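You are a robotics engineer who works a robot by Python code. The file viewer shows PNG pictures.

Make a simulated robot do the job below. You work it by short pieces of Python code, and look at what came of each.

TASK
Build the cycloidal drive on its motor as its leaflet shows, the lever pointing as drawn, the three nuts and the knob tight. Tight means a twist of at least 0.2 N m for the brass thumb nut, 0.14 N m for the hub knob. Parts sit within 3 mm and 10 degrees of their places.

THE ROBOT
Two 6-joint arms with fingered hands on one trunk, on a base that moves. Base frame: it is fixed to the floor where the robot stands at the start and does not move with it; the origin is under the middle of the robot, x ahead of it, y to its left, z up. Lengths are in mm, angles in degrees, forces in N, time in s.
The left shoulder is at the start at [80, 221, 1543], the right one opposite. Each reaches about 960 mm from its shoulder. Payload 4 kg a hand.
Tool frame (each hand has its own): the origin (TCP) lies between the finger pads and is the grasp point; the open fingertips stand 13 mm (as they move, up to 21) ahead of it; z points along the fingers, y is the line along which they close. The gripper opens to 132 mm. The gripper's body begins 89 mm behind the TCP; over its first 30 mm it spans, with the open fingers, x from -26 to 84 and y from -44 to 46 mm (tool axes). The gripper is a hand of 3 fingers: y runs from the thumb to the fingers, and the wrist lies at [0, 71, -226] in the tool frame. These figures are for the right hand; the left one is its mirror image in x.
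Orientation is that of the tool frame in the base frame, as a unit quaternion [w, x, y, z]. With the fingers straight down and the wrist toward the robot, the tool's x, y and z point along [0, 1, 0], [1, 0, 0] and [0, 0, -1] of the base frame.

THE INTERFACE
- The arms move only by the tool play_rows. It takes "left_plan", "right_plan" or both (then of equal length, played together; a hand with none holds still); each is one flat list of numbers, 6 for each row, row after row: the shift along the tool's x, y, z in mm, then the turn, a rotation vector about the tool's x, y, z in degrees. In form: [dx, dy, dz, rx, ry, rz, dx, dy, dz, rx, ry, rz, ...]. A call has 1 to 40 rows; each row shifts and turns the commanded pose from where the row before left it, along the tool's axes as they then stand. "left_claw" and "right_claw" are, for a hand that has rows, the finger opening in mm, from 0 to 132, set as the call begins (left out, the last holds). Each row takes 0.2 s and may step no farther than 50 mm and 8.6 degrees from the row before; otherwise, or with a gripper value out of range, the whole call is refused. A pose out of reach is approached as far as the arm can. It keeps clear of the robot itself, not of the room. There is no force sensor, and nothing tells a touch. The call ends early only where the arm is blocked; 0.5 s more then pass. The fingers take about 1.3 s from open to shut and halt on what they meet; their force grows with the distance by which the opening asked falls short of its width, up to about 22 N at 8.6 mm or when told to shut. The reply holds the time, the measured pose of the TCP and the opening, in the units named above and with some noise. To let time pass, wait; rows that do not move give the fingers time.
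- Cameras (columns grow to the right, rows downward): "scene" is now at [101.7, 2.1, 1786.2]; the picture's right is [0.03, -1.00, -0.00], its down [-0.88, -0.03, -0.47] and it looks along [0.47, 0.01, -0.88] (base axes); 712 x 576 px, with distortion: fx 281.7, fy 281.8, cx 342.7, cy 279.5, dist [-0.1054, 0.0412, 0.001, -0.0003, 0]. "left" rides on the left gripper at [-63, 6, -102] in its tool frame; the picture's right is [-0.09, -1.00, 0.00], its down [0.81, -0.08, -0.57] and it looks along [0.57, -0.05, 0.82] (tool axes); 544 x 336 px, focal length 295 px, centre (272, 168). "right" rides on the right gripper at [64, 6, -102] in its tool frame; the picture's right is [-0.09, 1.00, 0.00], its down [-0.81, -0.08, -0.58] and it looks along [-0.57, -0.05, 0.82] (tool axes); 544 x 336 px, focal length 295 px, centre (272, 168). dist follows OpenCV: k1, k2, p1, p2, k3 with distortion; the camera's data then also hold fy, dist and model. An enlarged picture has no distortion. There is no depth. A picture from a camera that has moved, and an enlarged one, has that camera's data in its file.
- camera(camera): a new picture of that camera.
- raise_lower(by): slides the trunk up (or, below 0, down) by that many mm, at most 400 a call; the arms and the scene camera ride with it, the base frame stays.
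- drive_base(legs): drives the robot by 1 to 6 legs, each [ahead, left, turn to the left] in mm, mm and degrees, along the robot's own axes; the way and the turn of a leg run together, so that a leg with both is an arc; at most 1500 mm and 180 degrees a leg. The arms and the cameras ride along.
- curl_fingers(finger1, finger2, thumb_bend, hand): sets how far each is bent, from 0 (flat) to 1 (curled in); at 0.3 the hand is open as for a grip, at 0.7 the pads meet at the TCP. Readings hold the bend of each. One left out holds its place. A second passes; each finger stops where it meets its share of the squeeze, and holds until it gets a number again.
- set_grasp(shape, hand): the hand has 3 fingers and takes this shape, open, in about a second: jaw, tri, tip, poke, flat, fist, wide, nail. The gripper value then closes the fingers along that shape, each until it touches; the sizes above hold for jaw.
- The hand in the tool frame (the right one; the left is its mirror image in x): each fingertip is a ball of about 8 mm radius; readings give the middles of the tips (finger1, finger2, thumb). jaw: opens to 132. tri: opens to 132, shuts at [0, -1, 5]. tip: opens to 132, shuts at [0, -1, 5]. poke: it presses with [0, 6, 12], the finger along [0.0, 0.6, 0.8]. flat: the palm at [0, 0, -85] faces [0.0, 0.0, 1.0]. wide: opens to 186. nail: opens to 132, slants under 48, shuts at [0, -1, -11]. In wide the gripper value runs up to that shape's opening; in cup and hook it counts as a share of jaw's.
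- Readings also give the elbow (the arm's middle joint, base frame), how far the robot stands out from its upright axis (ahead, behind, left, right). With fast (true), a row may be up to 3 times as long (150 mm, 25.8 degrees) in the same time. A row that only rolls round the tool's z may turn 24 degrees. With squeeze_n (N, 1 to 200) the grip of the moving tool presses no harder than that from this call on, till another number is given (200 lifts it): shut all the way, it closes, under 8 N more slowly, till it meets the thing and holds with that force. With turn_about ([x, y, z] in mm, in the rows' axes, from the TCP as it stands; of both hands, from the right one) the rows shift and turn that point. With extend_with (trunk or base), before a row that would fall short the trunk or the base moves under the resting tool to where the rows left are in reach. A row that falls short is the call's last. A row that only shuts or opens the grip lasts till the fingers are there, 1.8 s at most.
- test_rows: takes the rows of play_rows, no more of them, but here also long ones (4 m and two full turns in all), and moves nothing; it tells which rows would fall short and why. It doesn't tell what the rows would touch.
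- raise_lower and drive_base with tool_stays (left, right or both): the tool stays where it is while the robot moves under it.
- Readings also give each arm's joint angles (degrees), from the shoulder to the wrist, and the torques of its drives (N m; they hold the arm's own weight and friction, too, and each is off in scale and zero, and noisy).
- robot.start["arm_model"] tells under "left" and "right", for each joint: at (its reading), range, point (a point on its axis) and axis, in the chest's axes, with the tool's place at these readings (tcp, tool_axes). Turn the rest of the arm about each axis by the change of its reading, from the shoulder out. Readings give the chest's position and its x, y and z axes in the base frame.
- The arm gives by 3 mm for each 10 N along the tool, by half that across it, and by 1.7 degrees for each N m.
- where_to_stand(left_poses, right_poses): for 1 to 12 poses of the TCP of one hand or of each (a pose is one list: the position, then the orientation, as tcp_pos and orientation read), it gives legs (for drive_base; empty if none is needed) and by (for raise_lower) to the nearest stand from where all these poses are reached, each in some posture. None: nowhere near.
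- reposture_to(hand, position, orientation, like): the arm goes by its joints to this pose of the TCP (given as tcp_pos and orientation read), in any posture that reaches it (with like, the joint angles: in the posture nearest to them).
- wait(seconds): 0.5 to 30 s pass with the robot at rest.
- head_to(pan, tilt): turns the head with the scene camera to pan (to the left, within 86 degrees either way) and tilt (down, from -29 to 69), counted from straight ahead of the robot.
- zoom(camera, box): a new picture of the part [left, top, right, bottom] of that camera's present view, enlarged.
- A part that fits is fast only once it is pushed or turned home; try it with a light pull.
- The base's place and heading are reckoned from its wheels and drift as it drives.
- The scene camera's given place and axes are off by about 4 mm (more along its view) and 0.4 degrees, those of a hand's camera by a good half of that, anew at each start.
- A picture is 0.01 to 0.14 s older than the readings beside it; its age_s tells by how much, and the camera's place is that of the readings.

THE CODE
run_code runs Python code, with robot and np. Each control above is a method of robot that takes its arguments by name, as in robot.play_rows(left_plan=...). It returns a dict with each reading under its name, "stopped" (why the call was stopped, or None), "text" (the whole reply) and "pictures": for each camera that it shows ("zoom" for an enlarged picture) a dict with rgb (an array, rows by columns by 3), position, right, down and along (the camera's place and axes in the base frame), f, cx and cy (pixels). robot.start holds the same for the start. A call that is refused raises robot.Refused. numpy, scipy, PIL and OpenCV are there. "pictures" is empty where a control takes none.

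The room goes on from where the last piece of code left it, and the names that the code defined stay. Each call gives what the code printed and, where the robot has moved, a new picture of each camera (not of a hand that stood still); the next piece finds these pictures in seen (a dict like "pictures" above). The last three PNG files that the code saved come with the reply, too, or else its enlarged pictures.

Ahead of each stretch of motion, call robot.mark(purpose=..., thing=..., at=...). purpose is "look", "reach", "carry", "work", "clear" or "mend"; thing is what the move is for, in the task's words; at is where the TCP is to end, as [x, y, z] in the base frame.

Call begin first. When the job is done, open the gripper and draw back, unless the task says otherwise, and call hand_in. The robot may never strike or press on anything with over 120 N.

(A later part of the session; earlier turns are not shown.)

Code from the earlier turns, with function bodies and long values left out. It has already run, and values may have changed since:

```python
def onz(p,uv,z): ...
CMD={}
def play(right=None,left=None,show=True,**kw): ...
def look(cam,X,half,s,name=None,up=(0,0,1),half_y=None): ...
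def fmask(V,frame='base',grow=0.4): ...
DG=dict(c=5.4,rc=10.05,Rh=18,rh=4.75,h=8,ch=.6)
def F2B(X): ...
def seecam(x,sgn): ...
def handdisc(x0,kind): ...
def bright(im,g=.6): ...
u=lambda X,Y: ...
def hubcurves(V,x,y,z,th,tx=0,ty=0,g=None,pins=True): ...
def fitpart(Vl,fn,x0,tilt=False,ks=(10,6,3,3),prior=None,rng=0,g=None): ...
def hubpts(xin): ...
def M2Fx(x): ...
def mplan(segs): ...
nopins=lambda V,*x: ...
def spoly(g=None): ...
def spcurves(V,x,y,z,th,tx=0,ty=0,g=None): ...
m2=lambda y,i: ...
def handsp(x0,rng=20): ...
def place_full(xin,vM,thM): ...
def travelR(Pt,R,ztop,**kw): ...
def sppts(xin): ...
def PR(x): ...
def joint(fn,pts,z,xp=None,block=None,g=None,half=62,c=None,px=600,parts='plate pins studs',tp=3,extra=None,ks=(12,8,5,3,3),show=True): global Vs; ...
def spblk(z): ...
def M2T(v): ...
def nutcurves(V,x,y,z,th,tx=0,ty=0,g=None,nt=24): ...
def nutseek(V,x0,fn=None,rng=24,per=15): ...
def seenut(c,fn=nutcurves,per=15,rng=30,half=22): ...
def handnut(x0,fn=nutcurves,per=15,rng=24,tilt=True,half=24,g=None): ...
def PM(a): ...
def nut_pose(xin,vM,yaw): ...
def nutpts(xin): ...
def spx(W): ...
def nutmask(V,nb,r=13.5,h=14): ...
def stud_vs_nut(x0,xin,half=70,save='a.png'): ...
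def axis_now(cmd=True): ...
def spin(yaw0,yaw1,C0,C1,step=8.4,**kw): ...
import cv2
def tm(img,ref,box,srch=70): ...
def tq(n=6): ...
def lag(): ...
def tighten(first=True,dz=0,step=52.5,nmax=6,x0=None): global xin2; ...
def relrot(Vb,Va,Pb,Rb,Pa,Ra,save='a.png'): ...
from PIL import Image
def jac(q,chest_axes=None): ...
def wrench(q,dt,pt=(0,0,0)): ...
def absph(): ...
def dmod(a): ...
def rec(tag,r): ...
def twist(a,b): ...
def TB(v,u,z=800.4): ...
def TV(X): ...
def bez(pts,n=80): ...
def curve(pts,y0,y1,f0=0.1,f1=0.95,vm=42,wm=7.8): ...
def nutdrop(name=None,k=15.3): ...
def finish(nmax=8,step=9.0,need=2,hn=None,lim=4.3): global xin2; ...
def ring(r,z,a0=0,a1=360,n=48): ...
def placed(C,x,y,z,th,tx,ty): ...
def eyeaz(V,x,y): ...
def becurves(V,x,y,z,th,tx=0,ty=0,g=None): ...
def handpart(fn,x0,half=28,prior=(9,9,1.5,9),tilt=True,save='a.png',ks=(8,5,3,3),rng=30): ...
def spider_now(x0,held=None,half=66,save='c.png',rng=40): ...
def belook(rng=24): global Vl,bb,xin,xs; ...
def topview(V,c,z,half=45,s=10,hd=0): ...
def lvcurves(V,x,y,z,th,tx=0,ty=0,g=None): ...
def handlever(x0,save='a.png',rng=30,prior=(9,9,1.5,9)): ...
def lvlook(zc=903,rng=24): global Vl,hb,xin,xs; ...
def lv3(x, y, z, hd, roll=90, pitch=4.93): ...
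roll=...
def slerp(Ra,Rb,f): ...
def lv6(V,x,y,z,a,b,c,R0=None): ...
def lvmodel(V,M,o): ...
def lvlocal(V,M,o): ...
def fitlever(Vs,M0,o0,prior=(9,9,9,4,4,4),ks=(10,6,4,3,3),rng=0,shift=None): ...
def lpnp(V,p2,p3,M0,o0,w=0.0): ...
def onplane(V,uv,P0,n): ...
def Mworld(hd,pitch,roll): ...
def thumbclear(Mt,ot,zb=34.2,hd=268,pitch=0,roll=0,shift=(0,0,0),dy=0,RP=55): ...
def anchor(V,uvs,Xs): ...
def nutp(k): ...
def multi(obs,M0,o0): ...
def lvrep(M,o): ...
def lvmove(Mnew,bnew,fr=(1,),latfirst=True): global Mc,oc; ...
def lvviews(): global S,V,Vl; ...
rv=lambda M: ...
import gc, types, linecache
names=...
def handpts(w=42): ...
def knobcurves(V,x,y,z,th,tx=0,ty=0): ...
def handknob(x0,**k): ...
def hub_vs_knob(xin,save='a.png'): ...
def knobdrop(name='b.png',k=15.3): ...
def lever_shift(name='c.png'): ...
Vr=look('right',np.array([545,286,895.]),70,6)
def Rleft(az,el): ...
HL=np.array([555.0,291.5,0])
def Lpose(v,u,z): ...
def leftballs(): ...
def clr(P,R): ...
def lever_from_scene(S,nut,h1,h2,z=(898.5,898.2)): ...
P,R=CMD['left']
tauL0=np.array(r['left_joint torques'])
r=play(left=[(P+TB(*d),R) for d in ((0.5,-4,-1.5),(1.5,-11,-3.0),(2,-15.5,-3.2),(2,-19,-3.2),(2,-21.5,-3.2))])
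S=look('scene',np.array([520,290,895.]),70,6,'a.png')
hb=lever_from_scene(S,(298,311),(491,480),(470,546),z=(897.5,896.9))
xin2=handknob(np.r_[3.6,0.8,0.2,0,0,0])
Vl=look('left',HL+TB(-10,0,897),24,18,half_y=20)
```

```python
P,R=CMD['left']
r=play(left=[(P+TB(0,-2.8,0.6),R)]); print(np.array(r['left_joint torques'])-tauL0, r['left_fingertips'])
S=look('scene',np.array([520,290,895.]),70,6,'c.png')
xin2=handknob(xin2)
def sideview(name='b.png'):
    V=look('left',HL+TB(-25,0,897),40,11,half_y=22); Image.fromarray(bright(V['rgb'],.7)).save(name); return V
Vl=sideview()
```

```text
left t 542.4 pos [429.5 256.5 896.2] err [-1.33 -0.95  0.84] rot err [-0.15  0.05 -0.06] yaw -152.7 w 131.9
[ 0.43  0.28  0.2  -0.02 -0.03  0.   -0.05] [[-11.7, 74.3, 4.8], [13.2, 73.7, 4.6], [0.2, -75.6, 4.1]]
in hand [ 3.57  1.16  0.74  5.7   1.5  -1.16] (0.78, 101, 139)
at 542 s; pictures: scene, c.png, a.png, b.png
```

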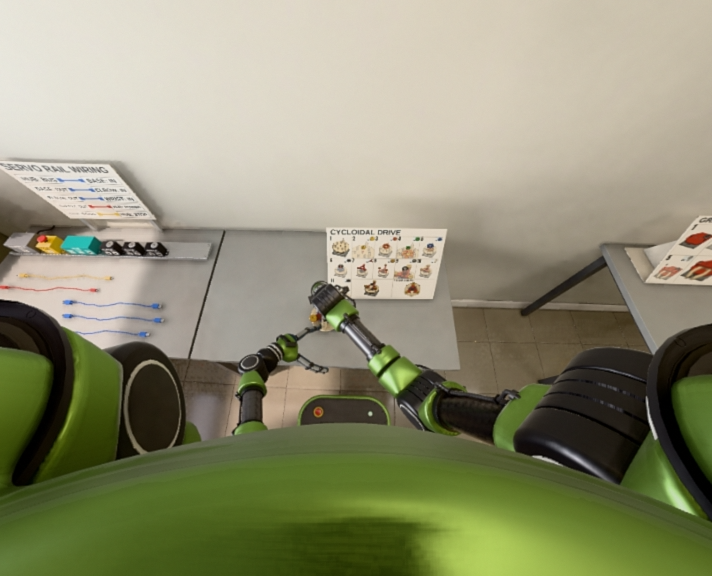

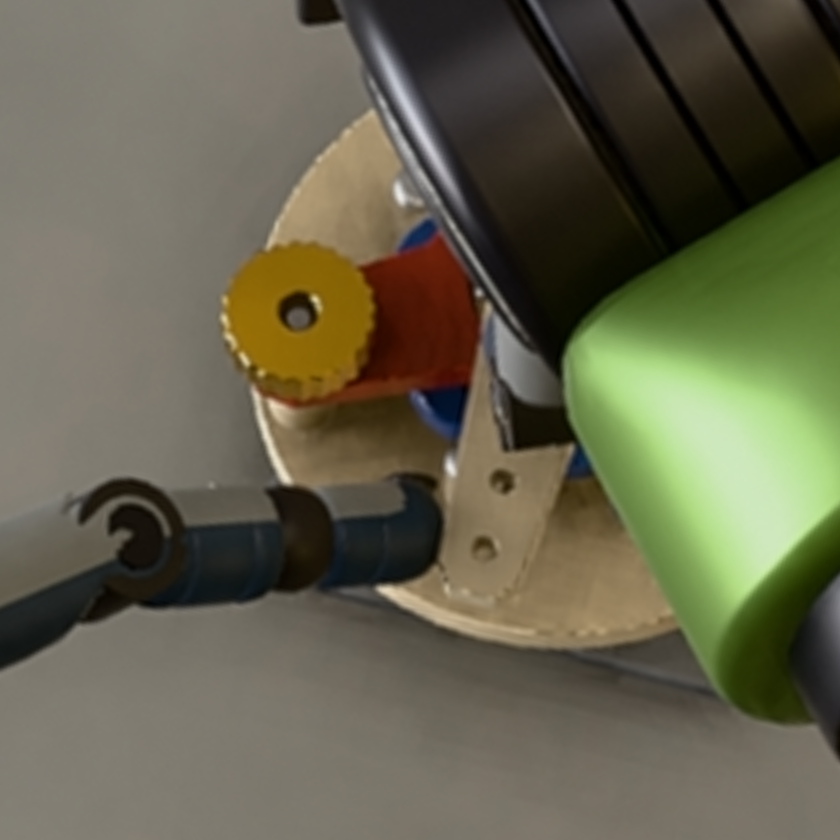

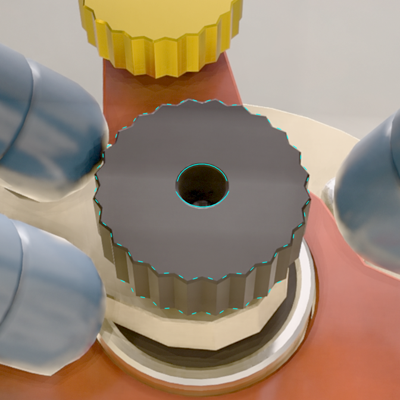

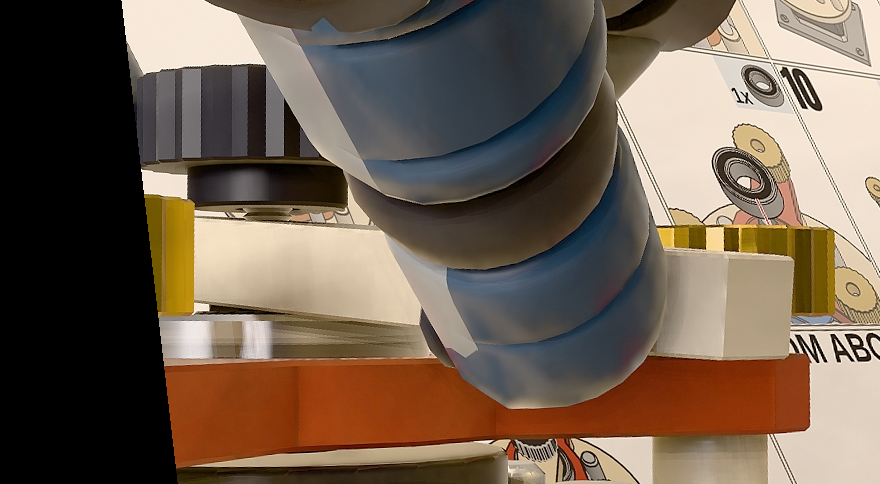

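```python
hb=lever_from_scene(S,(298,311),(502,482),(484,548),z=(897.7,897.2))
robot.mark(purpose='work',thing='hub knob',at=[559,291,916])
r=roll(-331,step=18,claw=0,sq=10,dz=0.2,d=TB(0.2,-0.3,0)[:2]); xin2=handknob(xin2+[0.3,0,-0.7,0,0,0])
Vl=sideview('b.png'); S=look('scene',np.array([520,290,895.]),70,6,'c.png'); print(r['left_fingertips'],r['left_tcp_pos'],r['right_fingertips'])
```

```text
42.2 196.7
54.0 196.9
t 547.6 stopped None axis [555.07 287.93 916.  ] cmd [558.26 289.36 916.4 ] yaw -109.81 lag 0.19 w 13.6 tq -0.11 left [10.0, -340.0]
in hand [ 3.72  0.35 -0.18 17.88  2.27 -1.71] (0.51, 51, 71)
[[-11.7, 74.3, 4.8], [13.2, 73.7, 4.6], [0.2, -75.6, 4.1]] [429.8, 256.6, 896.2] [[12.3, 10.3, 4.1], [-12.2, 14.0, 5.8], [-0.2, -14.2, 2.9]]
at 548 s; pictures: scene, right, a.png, b.png, c.png
```

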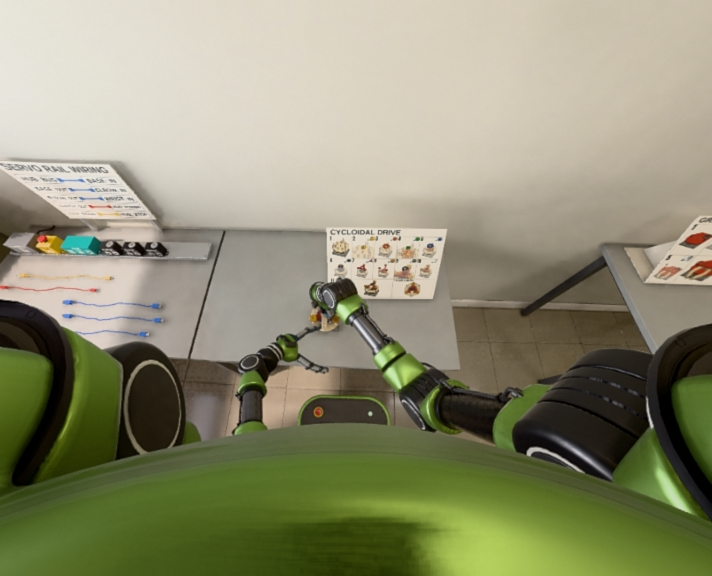

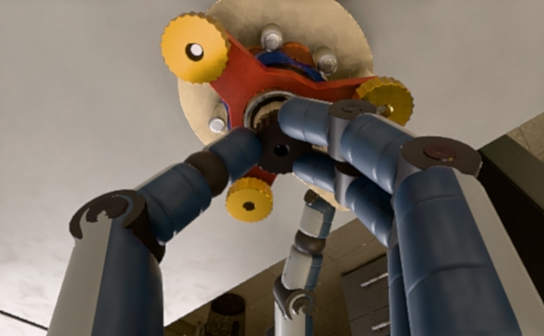

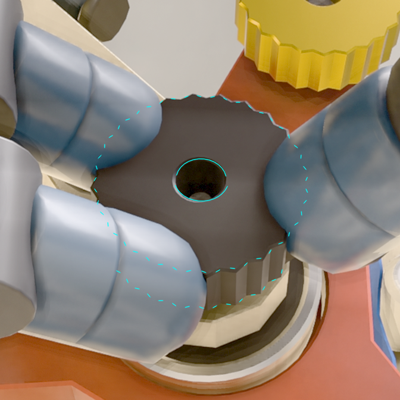

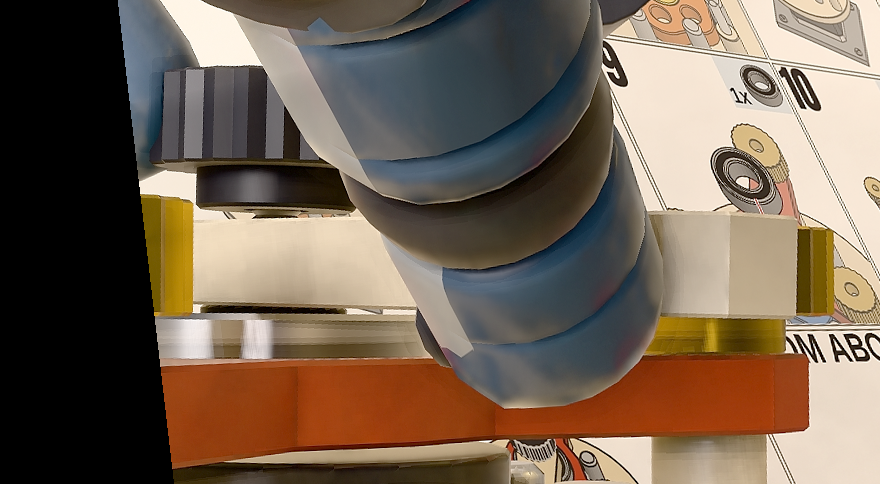

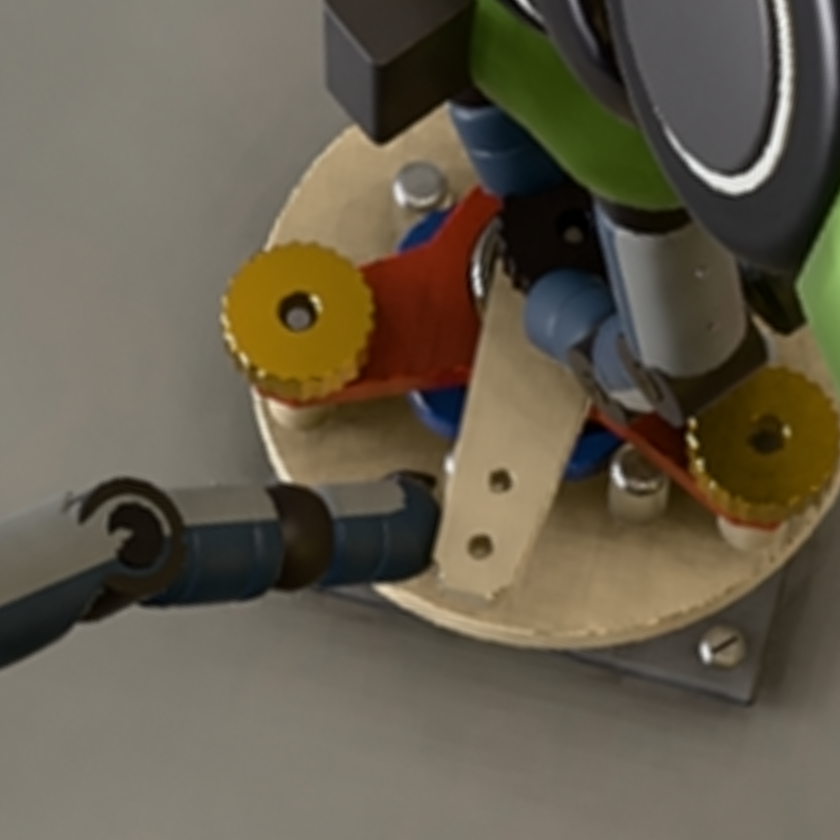

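```python
r=roll(331,claw=28,sq=200,dz=-0.5,d=TB(0.3,0,0)[:2])
xin2=handknob(np.r_[3.6,1.0,0,0,0,0]); LOG=[]; rec('open',r); base_=LOG[-1]
Vl=look('left',HL+TB(-10,0,897),24,18,half_y=20); Image.fromarray(bright(Vl['rgb'],.7)).save('b.png'); sideview('c.png')
```

```text
t 552.5 stopped None axis [556.14 288.98 915.6 ] cmd [558.55 289.44 915.9 ] yaw -139.03 lag -0.03 w 27.7 tq -0.15 left [340.0, -10.0]
in hand [ 5.11  0.05 -0.21  5.08  1.18 -0.72] (0.75, 103, 139)
   open tau [-0.16 10.61  0.21  7.2  -0.26  0.5  -0.15] lag -0.03 ph 1.0
at 552 s; pictures: scene, right, a.png, b.png, c.png
```

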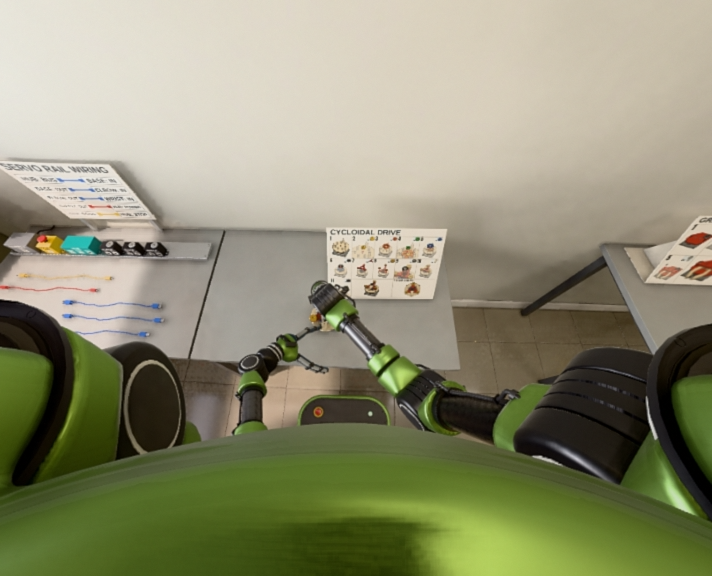

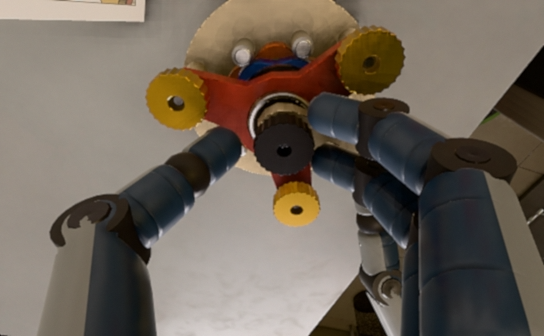

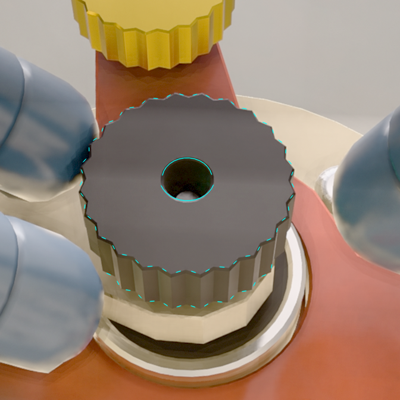

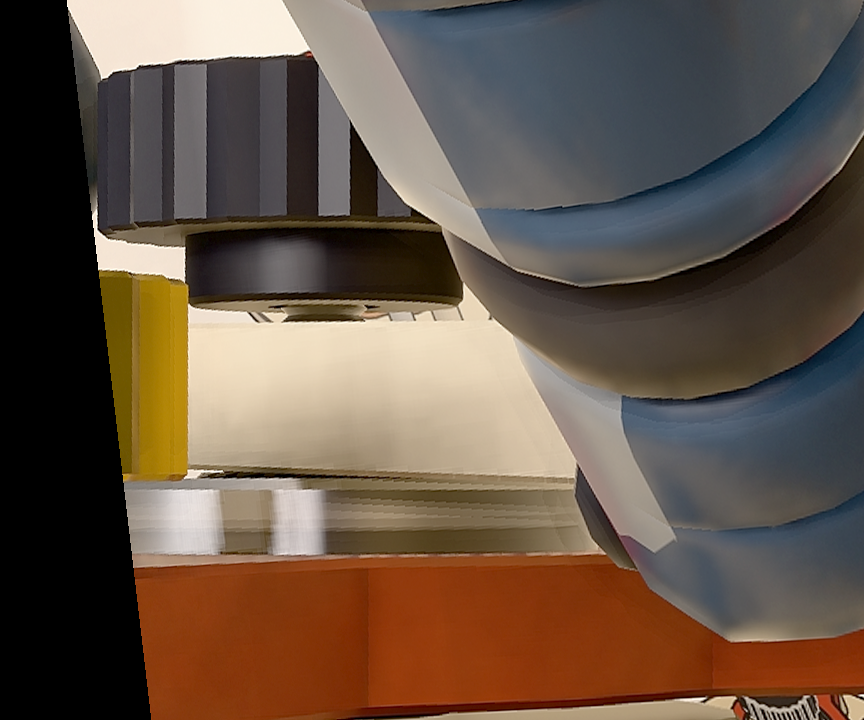

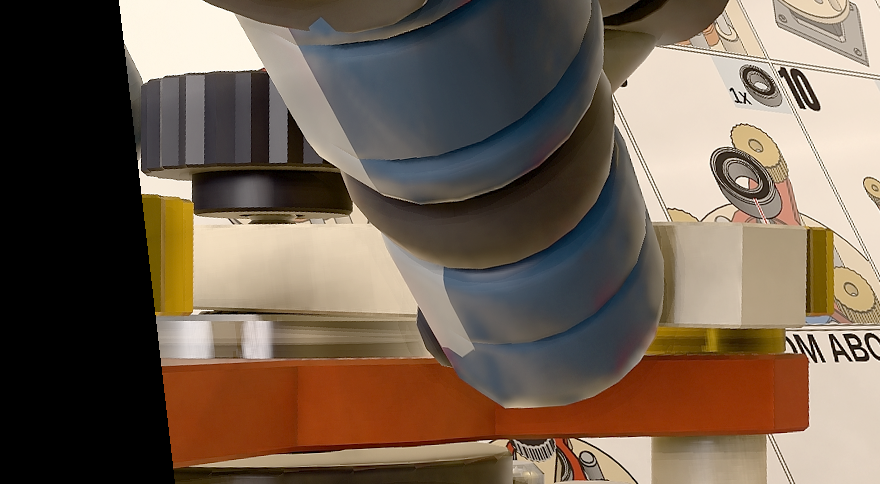

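```python
r=roll(-331,step=18,claw=0,sq=10,dz=-0.3,d=TB(-0.7,0.3,0)[:2]); xin2=handknob(np.r_[3.8,0.6,-0.5,0,0,0]); rec('run',r)
sideview('c.png'); print(r['left_fingertips'],r['left_tcp_pos'],r['right_fingertips'])
Vl=look('left',HL+TB(-10,0,897),24,18,half_y=20); Image.fromarray(bright(Vl['rgb'],.7)).save('b.png')
```

```text
t 558.1 stopped None axis [553.37 288.03 913.8 ] cmd [557.79 289.52 915.6 ] yaw -109.81 lag 0.19 w 12.4 tq 0.03 left [10.0, -340.0]
in hand [ 3.97  0.65 -0.11  1.09  3.09 -1.76] (0.56, 46, 68)
   run tau [-1.47  9.9   0.42  6.9   0.23  0.23  0.03] lag 0.19 ph 11.3
[[-11.7, 74.3, 4.8], [13.2, 73.7, 4.6], [0.2, -75.6, 4.1]] [429.7, 256.5, 896.2] [[11.7, 9.5, 4.8], [-11.5, 13.7, 5.1], [-0.2, -14.1, 3.3]]
at 558 s; pictures: scene, right, a.png, c.png, b.png
```

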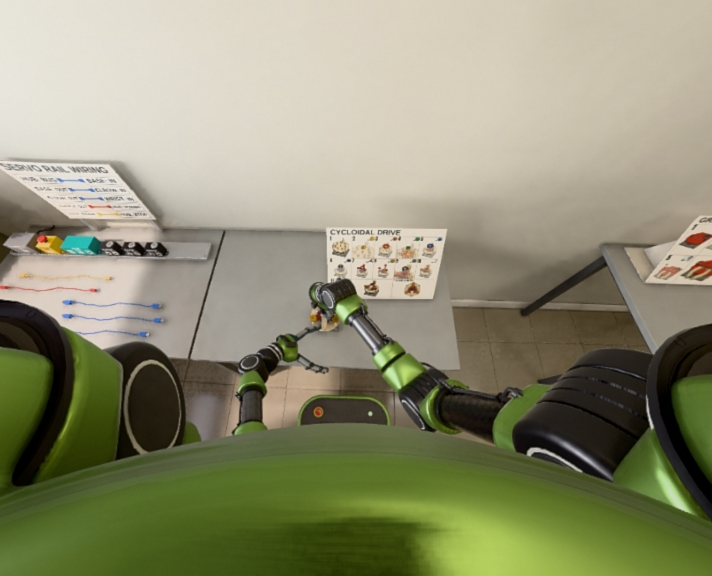

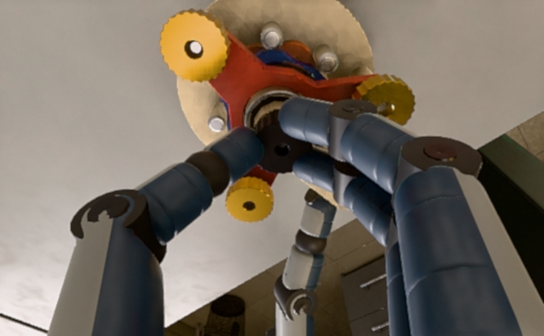

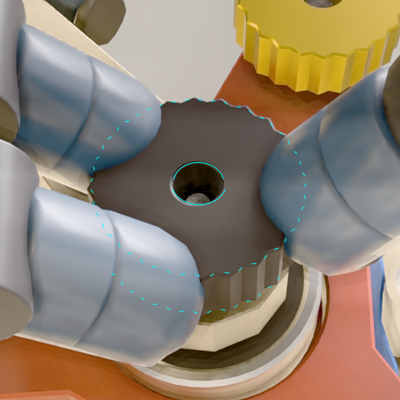

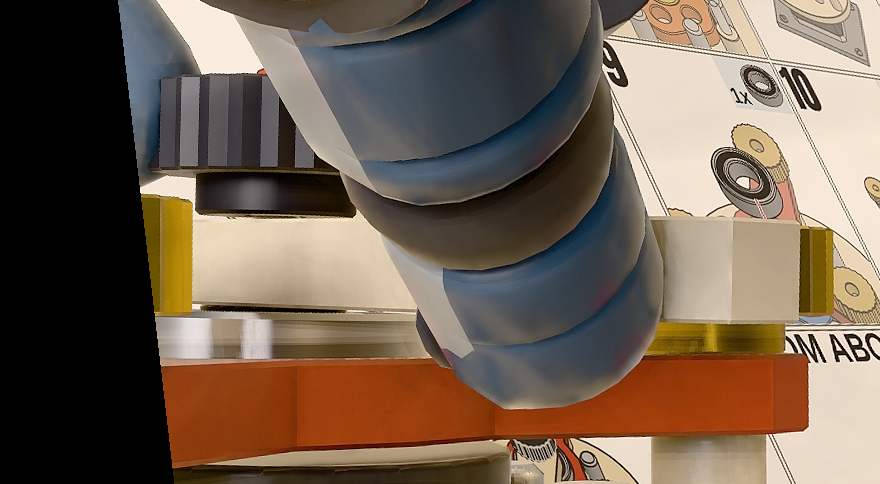

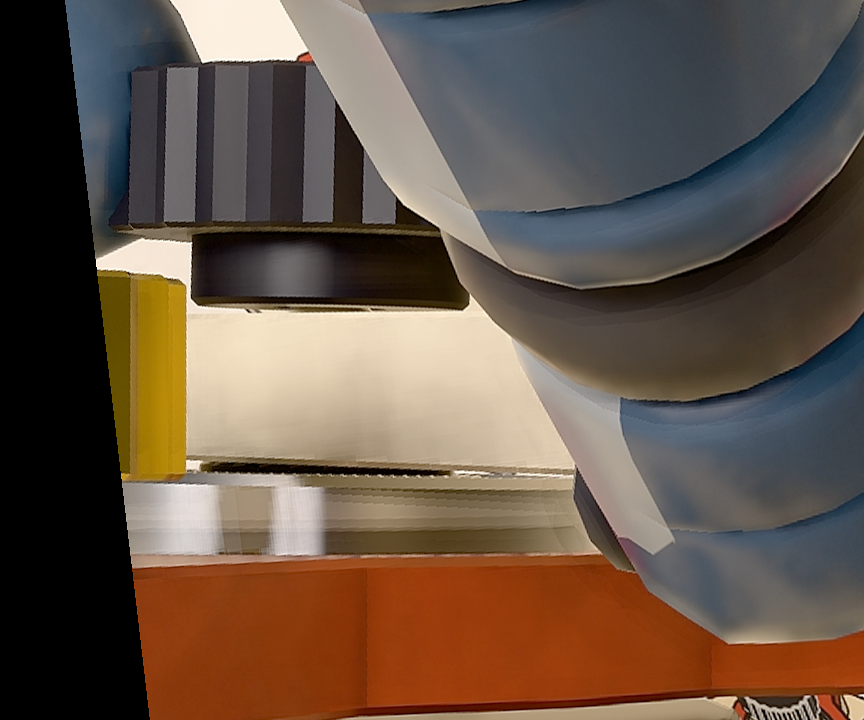

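```python
r=roll(331,claw=28,sq=200,dz=-0.4)
xin2=handknob(np.r_[4.2,0.6,-0.3,0,0,0]); rec('open',r); base_=LOG[-1]
def gapview(name='b.png'):
    V=look('left',HL+TB(-10,0,897),24,18,half_y=20); Image.fromarray(bright(V['rgb'],.7)).save(name)
gapview(); S=look('scene',np.array([520,290,895.]),70,6,'c.png')
```

```text
t 563.1 stopped None axis [554.74 288.08 914.2 ] cmd [557.79 289.52 915.2 ] yaw -138.93 lag 0.07 w 28.3 tq -0.06 left [340.0, -10.0]
in hand [ 3.21  1.5  -0.01 -1.51  1.35 -1.02] (0.67, 104, 149)
   open tau [-0.33 10.52  0.43  7.18 -0.2   0.5  -0.06] lag 0.07 ph 9.6
at 563 s; pictures: scene, right, a.png, b.png, c.png
```

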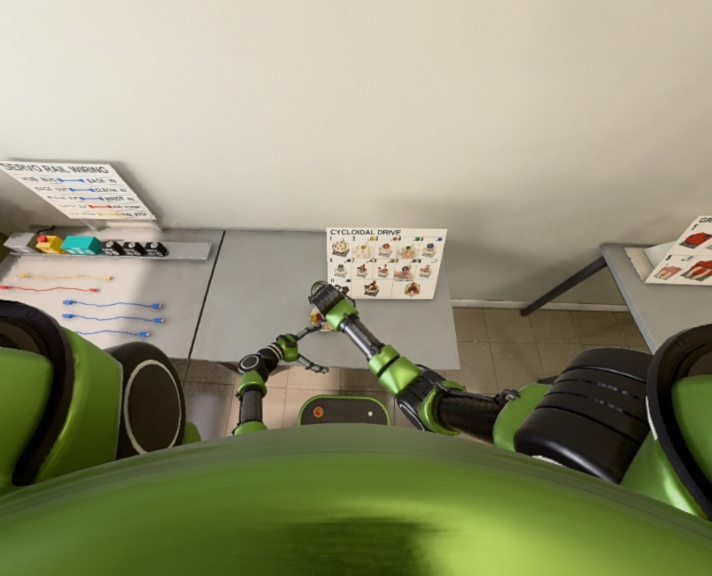

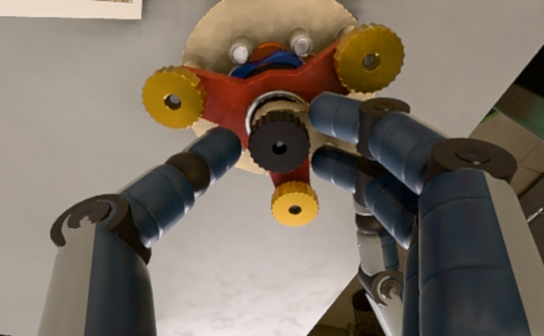

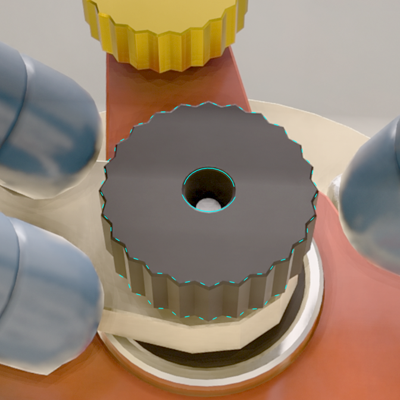

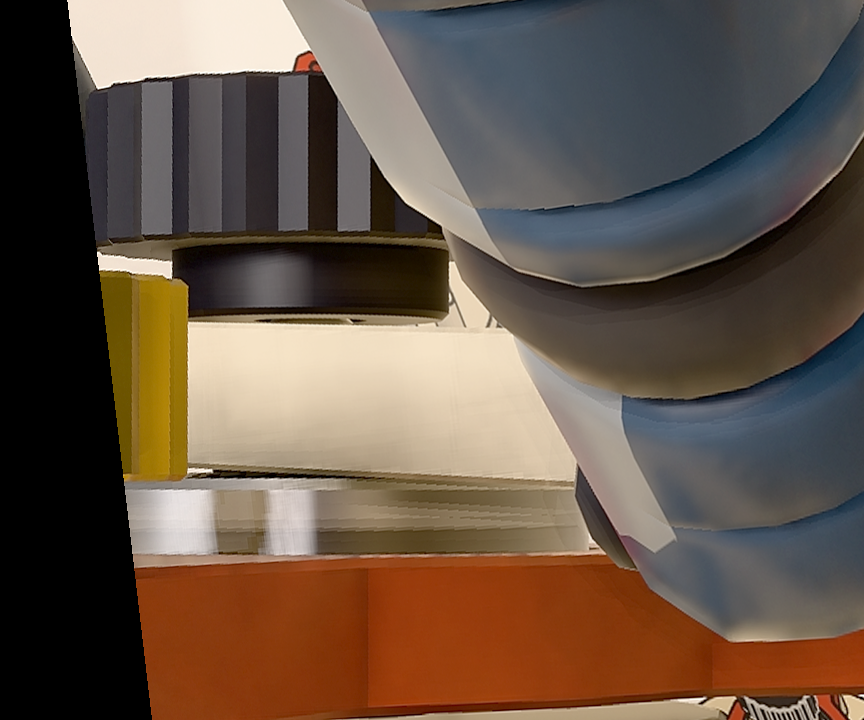

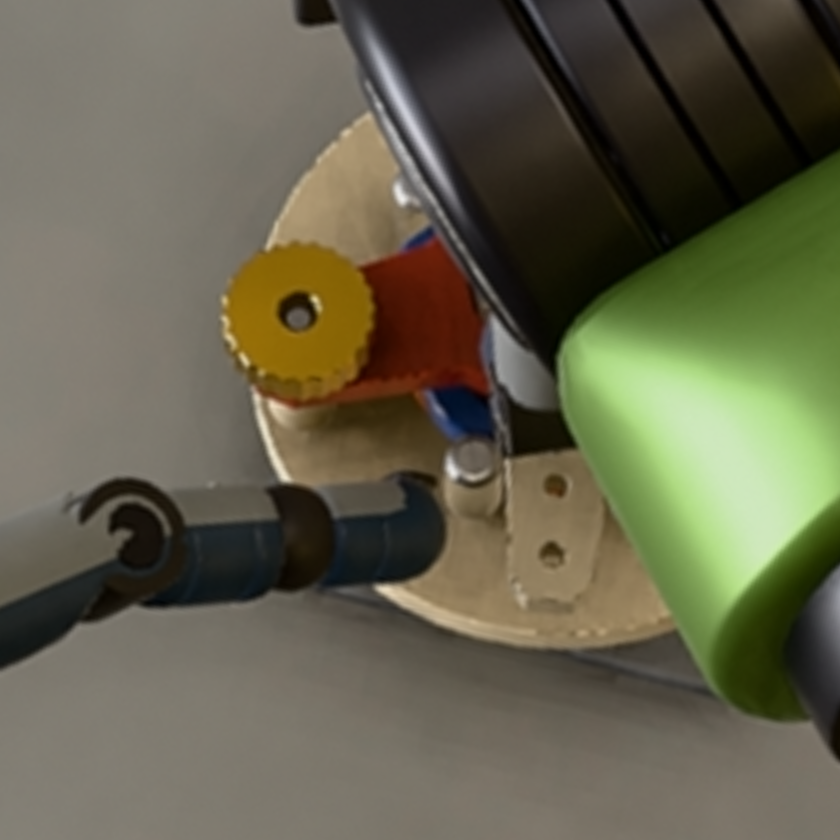

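```python
hb=lever_from_scene(S,(298,311),(557,485),(552,553),z=(899.3,899.2))
Vr2=look('right',np.array([545,286,895.]),70,6)
Image.fromarray(np.hstack([bright(Vr['rgb'],.7),bright(Vr2['rgb'],.7)])).save('a.png')
V=look('left',HL+TB(-15,0,872),45,10,half_y=28); Image.fromarray(bright(V['rgb'],.7)).save('b.png')
print(sorted(names))
```

```text
41.8 209.2
53.6 209.0
['F2B', 'F2M', 'F2Mx', 'M2B', 'M2Fx', 'M2T', 'MR', 'Mworld', 'PM', 'PR', 'R2q', 'Rdown', 'Rt', 'Rz', 'TB', 'TV', 'Z', 'ZL', 'ZR', 'a0ref', 'absph', 'align_move', 'align_to', 'anchor', 'ang', 'arcpath', 'axis_now', 'ballc', 'becurves', 'belook', 'bez', 'both', 'bright', 'camR', 'camcen', 'camcurves', 'camfit', 'campose', 'campts', 'check', 'chest', 'circ', 'coarse', 'contacts', 'curve', 'cyc', 'disccurves', 'discpts', 'dmod', 'draw', 'drawn', 'ease', 'efit', 'eyeaz', 'f', 'fingerballs', 'finish', 'fitcam', 'fitdisc', 'fitlever', 'fitmotor', 'fitpart', 'fk', 'flipz', 'fmask', 'freeze', 'grip', 'handdisc', 'handlever', 'handnut', 'handpart', 'handpts', 'handsp', 'hubcurves', 'hubpts', 'hull_mask', 'inhand', 'jac', 'joint', 'jpath', 'lag', 'line', 'log', 'look', 'lpnp', 'lv3', 'lv6', 'lvcurves', 'lvlocal', 'lvlook', 'lvmodel', 'lvmove', 'lvrep', 'lvviews', 'm', 'meas', 'meas_cam', 'meas_disc', 'mmove', 'mosaic', 'motor', 'mpath', 'mplan', 'mpts', 'multi', 'nut_pose', 'nutcurves', 'nutdrop', 'nutmask', 'nutp', 'nutpts', 'nutseek', 'obs_pose', 'onplane', 'onx', 'onz', 'place_full', 'place_pose', 'placed', 'play', 'pose', 'proj', 'q2R', 'qat', 'ray', 'rec', 'rel', 'relax', 'relcam', 'relrot', 'render', 'resample', 'ring', 'roll', 'rv', 'save', 'scan', 'seated', 'seecam', 'seedisc', 'seek', 'seenut', 'seg', 'shift_for', 'show2', 'sil', 'simq', 'slerp', 'spblk', 'spcurves', 'spider_now', 'spin', 'spoly', 'sppts', 'spx',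 'straight', 'stud_vs_nut', 'sync', 'tcpM', 'thumbclear', 'tighten', 'tiles', 'tlook', 'tm', 'to_tool', 'toframe', 'toolcam', 'topview', 'torows', 'tq', 'travel', 'travelR', 'tri', 'twist', 'upd', 'view', 'wrench', 'xf', 'yaw_of', 'zon']
at 563 s; pictures: a.png, b.png
```

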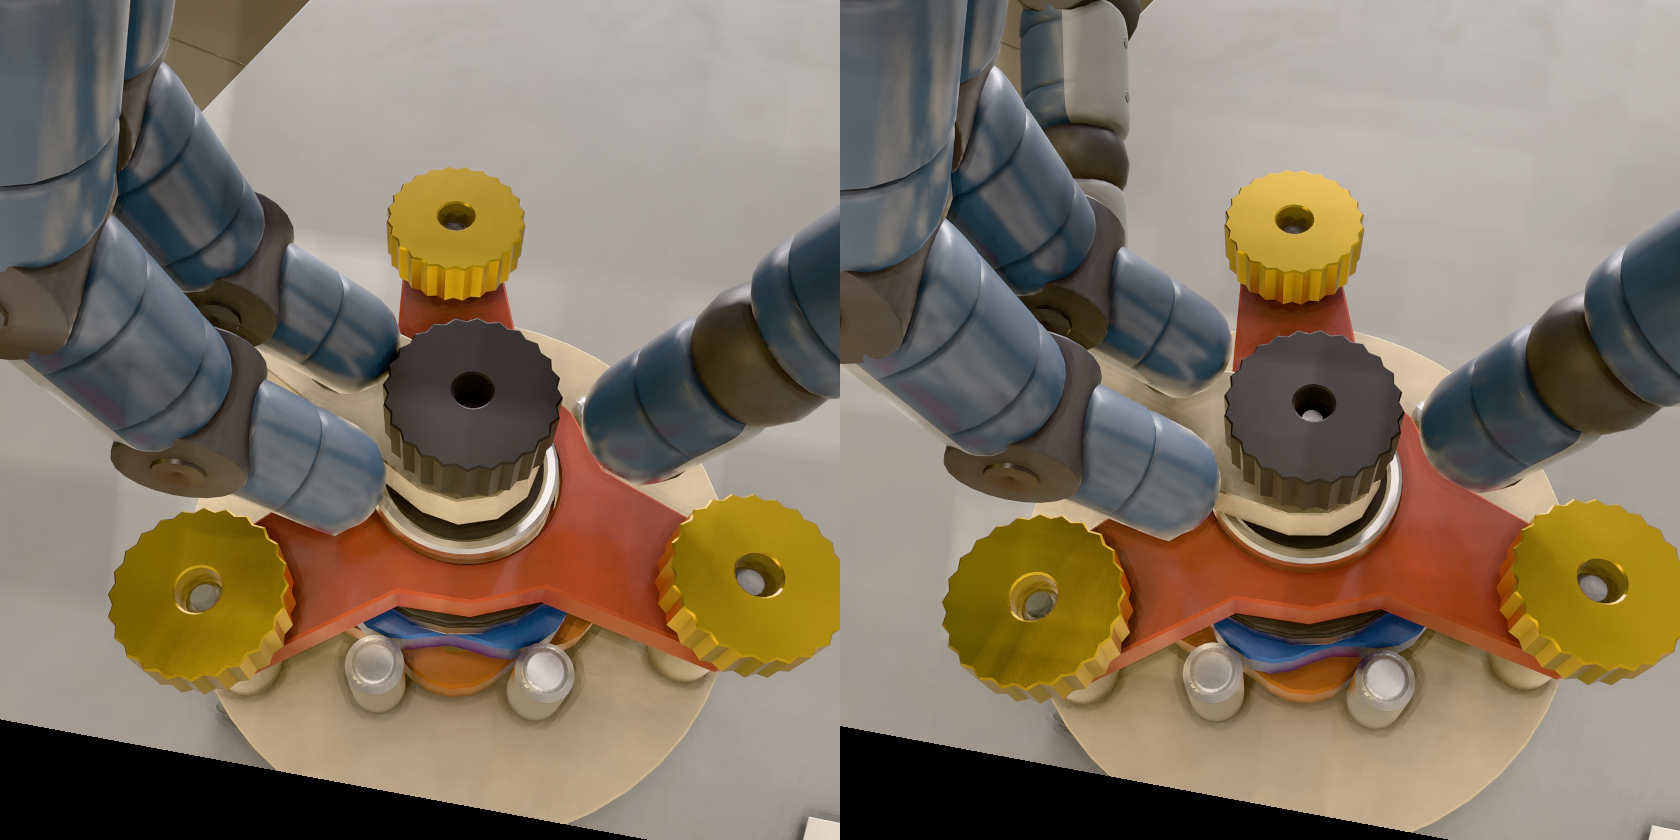

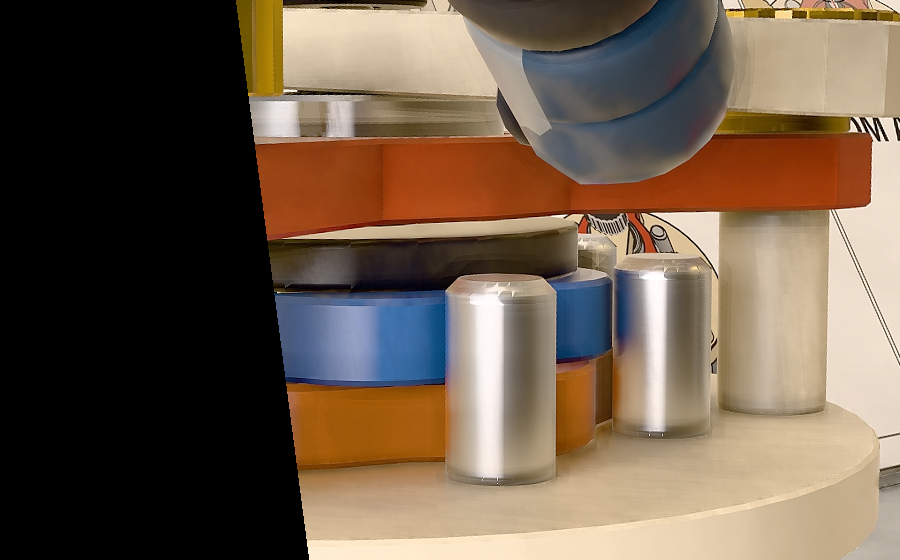

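```python
print(DG)
def centre_in(V0):
    V0=dict(V0); V0.pop('mask',None); pts=[]
    for k,guess in enumerate(((545.7,240.9),(600.3,299.8),(521.9,317.8))):
        c0=np.r_[guess,901.0]; x0=nutseek(V0,np.r_[c0,0],nutcurves,24,15); x,q,m=fitpart([V0],nutcurves,x0,ks=(5,3,3),prior=[9,9,9,9]); pts.append(x[:3])
    pts=np.array(pts); E=V0['position']; zm=pts[:,2].mean(); pts=np.array([E+(p-E)*(zm-E[2])/(p[2]-E[2]) for p in pts])
    sides=[np.linalg.norm(pts[i]-pts[i-1]) for i in range(3)]; sc=81.41/np.mean(sides); print(np.round(sides,2))
    return E+(pts.mean(0)-E)*sc
Cb=centre_in(Vr); Ca=centre_in(Vr2); print(Cb,Ca)
ims=[]
for V_,C0 in ((Vr,Cb),(Vr2,Ca)):
    zt=C0[2]-44.2+16.3
    im=bright(topview(V_,C0,zt,half=42,s=10,hd=17.2),.7).copy()
    for rr in (27,29,31,33): cv2.circle(im,(420,420),rr*10,(0,255,0),1)
    ims.append(im)
Image.fromarray(np.hstack(ims)).save('a.png')
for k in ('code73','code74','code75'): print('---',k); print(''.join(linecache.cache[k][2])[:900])
```

```text
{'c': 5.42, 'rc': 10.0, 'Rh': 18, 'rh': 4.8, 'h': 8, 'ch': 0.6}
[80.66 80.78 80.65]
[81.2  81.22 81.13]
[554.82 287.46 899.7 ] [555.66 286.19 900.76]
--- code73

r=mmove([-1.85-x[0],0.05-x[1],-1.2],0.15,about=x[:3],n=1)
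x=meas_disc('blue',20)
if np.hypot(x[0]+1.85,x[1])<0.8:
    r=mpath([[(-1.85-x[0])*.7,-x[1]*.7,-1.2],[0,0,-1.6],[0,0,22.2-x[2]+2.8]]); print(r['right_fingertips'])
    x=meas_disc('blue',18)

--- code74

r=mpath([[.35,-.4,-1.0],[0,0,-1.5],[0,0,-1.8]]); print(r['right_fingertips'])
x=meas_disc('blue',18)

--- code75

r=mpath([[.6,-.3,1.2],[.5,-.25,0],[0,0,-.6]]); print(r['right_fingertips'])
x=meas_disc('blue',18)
at 563 s; pictures: a.png
```

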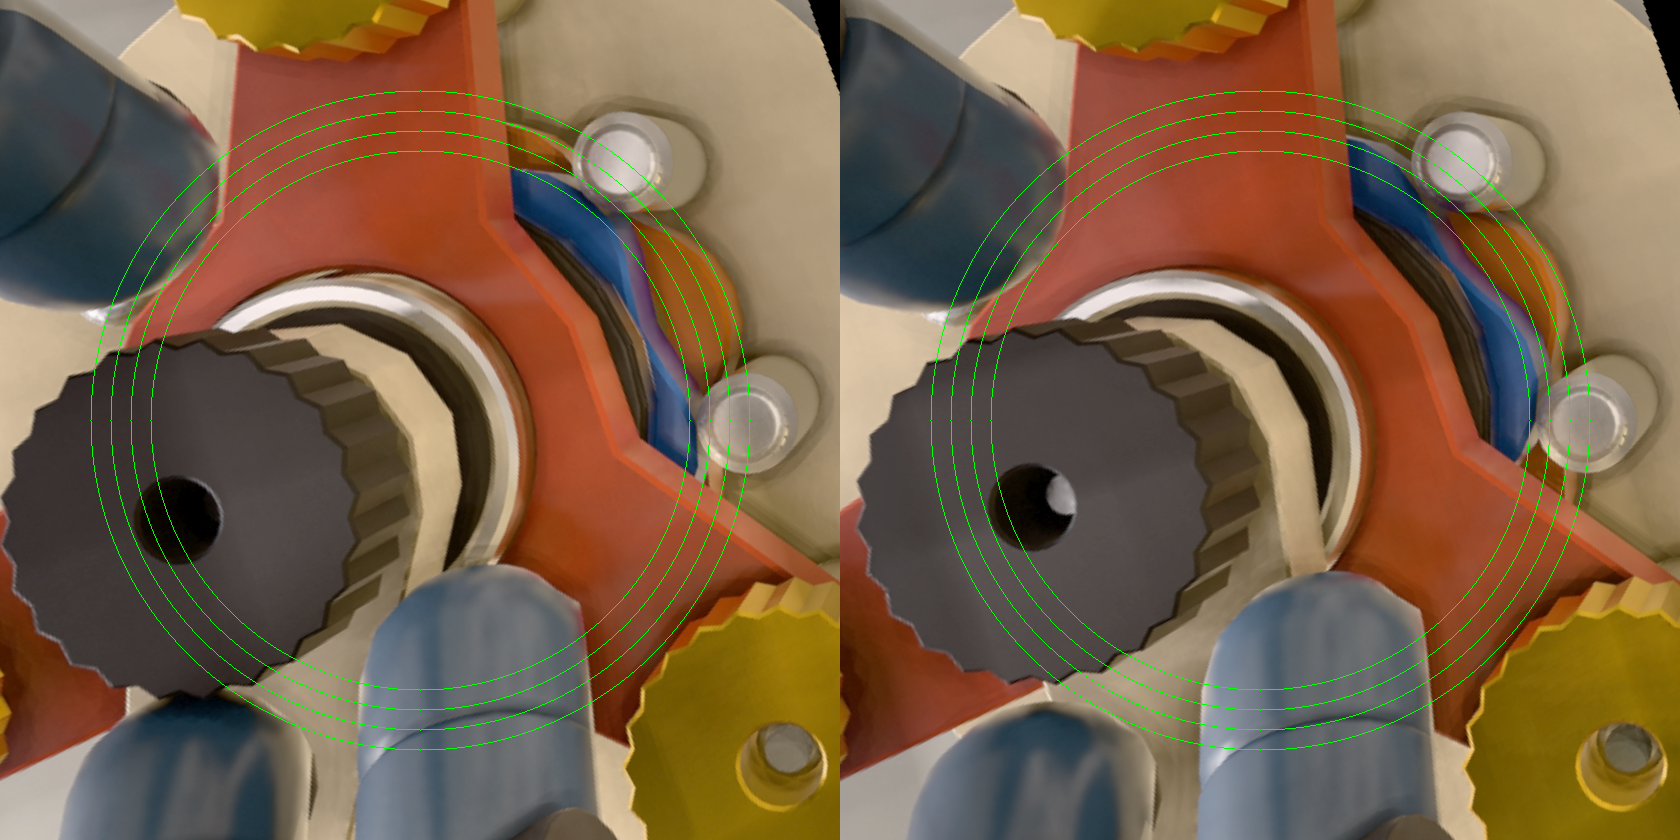

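```python
r=roll(-105,step=13,claw=0,sq=14,dz=0.8,ease=False); xin2=handknob(np.r_[3.8,0.8,-0.8,0,0,0]); rec('run',r)
print(r['right_fingertips'],r['left_tcp_pos'],np.array(r['left_joint torques'])-tauL0)
sideview('b.png'); Vr3=look('right',np.array([545,286,895.]),70,6); Image.fromarray(bright(Vr3['rgb'],.7)).save('c.png')
```

```text
t 566.3 stopped None axis [554.4  288.11 914.09] cmd [557.79 289.52 916.  ] yaw 116.02 lag 0.02 w 13.3 tq 0.02 left [230.0, -110.0]
in hand [ 5.85 -0.26 -1.2  12.97  0.29  1.21] (0.23, 50, 70)
   run tau [-0.54 17.74  0.47  6.3  -0.36 -0.24  0.02] lag 0.02 ph 9.0
[[11.7, 11.4, 3.9], [-12.0, 16.4, 5.2], [-0.2, -11.2, 3.0]] [429.7, 256.5, 896.2] [ 0.77 -0.59  0.25  0.01 -0.16 -0.11 -0.07]
at 566 s; pictures: scene, right, a.png, b.png, c.png
```

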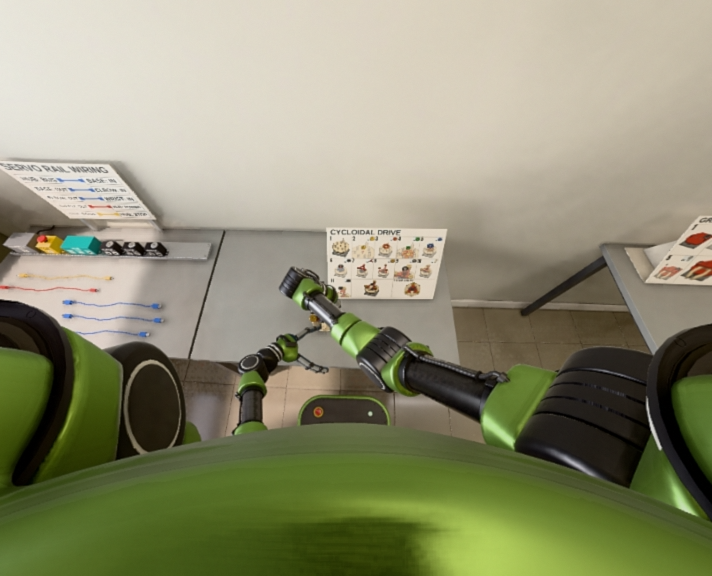

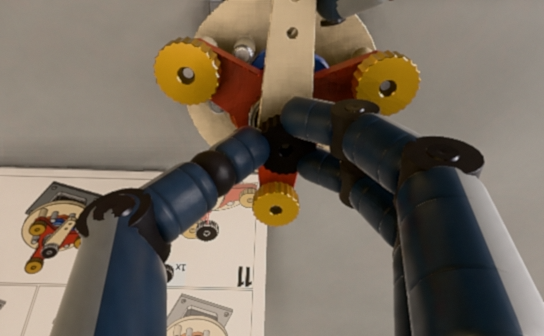

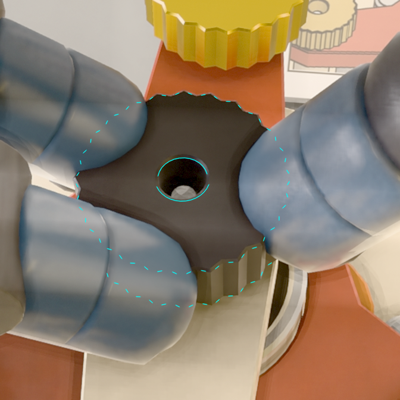

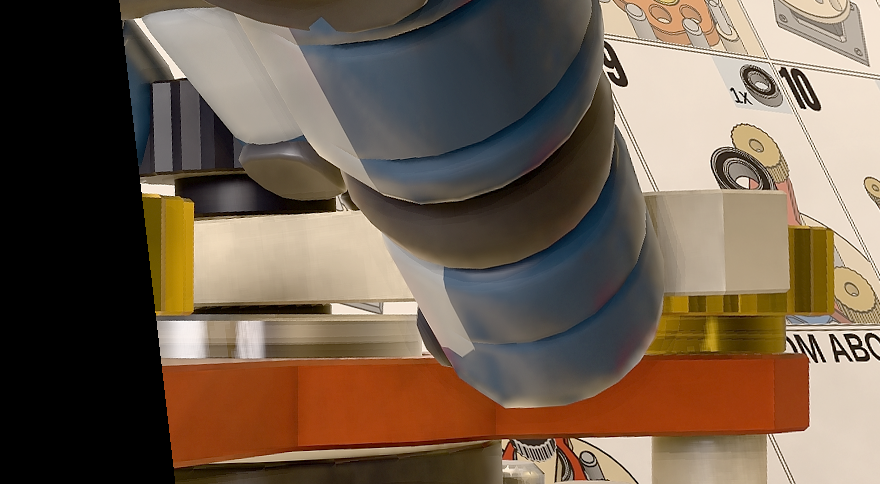

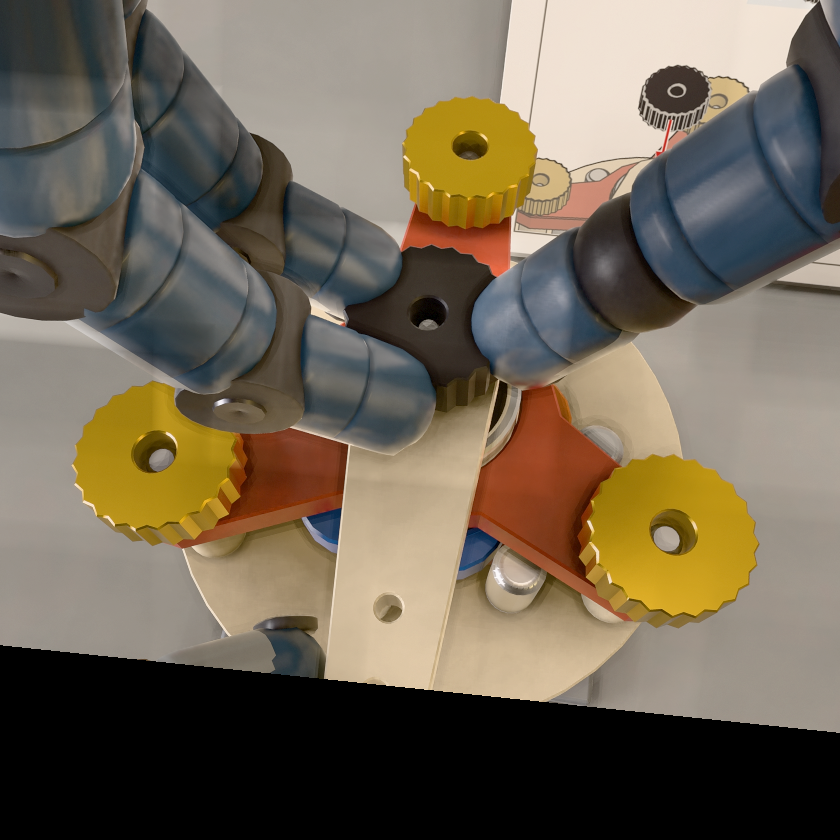

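```python
def hubstate(save='c.png'):
    V_=look('right',np.array([548,287,893.]),72,7); Image.fromarray(bright(V_['rgb'],.7)).save(save); nb=F2B(xin2[:3])[0]
    fmask(V_); V_['mask']=V_['mask']|nutmask(V_,nb); pts=[]; ok=[]
    for k,guess in enumerate(((545.7,240.9),(600.3,299.8),(521.9,317.8))):
        c0=np.r_[guess,901.0]
        try:
            x0=nutseek(V_,np.r_[c0,0],nutcurves,30,15); x,q,m=fitpart([V_],nutcurves,x0,ks=(5,3,3),prior=[9,9,9,9]); pts.append(x[:3]); ok.append(q)
        except Exception as e: print('nut',k,e); return V_,None
    pts=np.array(pts); E=V_['position']; zm=pts[:,2].mean(); pts=np.array([E+(p-E)*(zm-E[2])/(p[2]-E[2]) for p in pts])
    sides=[np.linalg.norm(pts[i]-pts[i-1]) for i in range(3)]; C0=pts.mean(0); sc=80.27/np.mean(sides); C0=E+(C0-E)*sc
    print('sides',np.round(sides,1),ok,'knob - centre (v,u,z)',TV(nb)-TV(C0)); return V_,C0
V_,C0=hubstate()
```

```text
sides [80.8 80.6 80.7] [(0.46, 123, 154), (0.27, 135, 152), (0.51, 99, 132)] knob - centre (v,u,z) [ 1.12  0.9  12.18]
at 566 s; pictures: c.png
```

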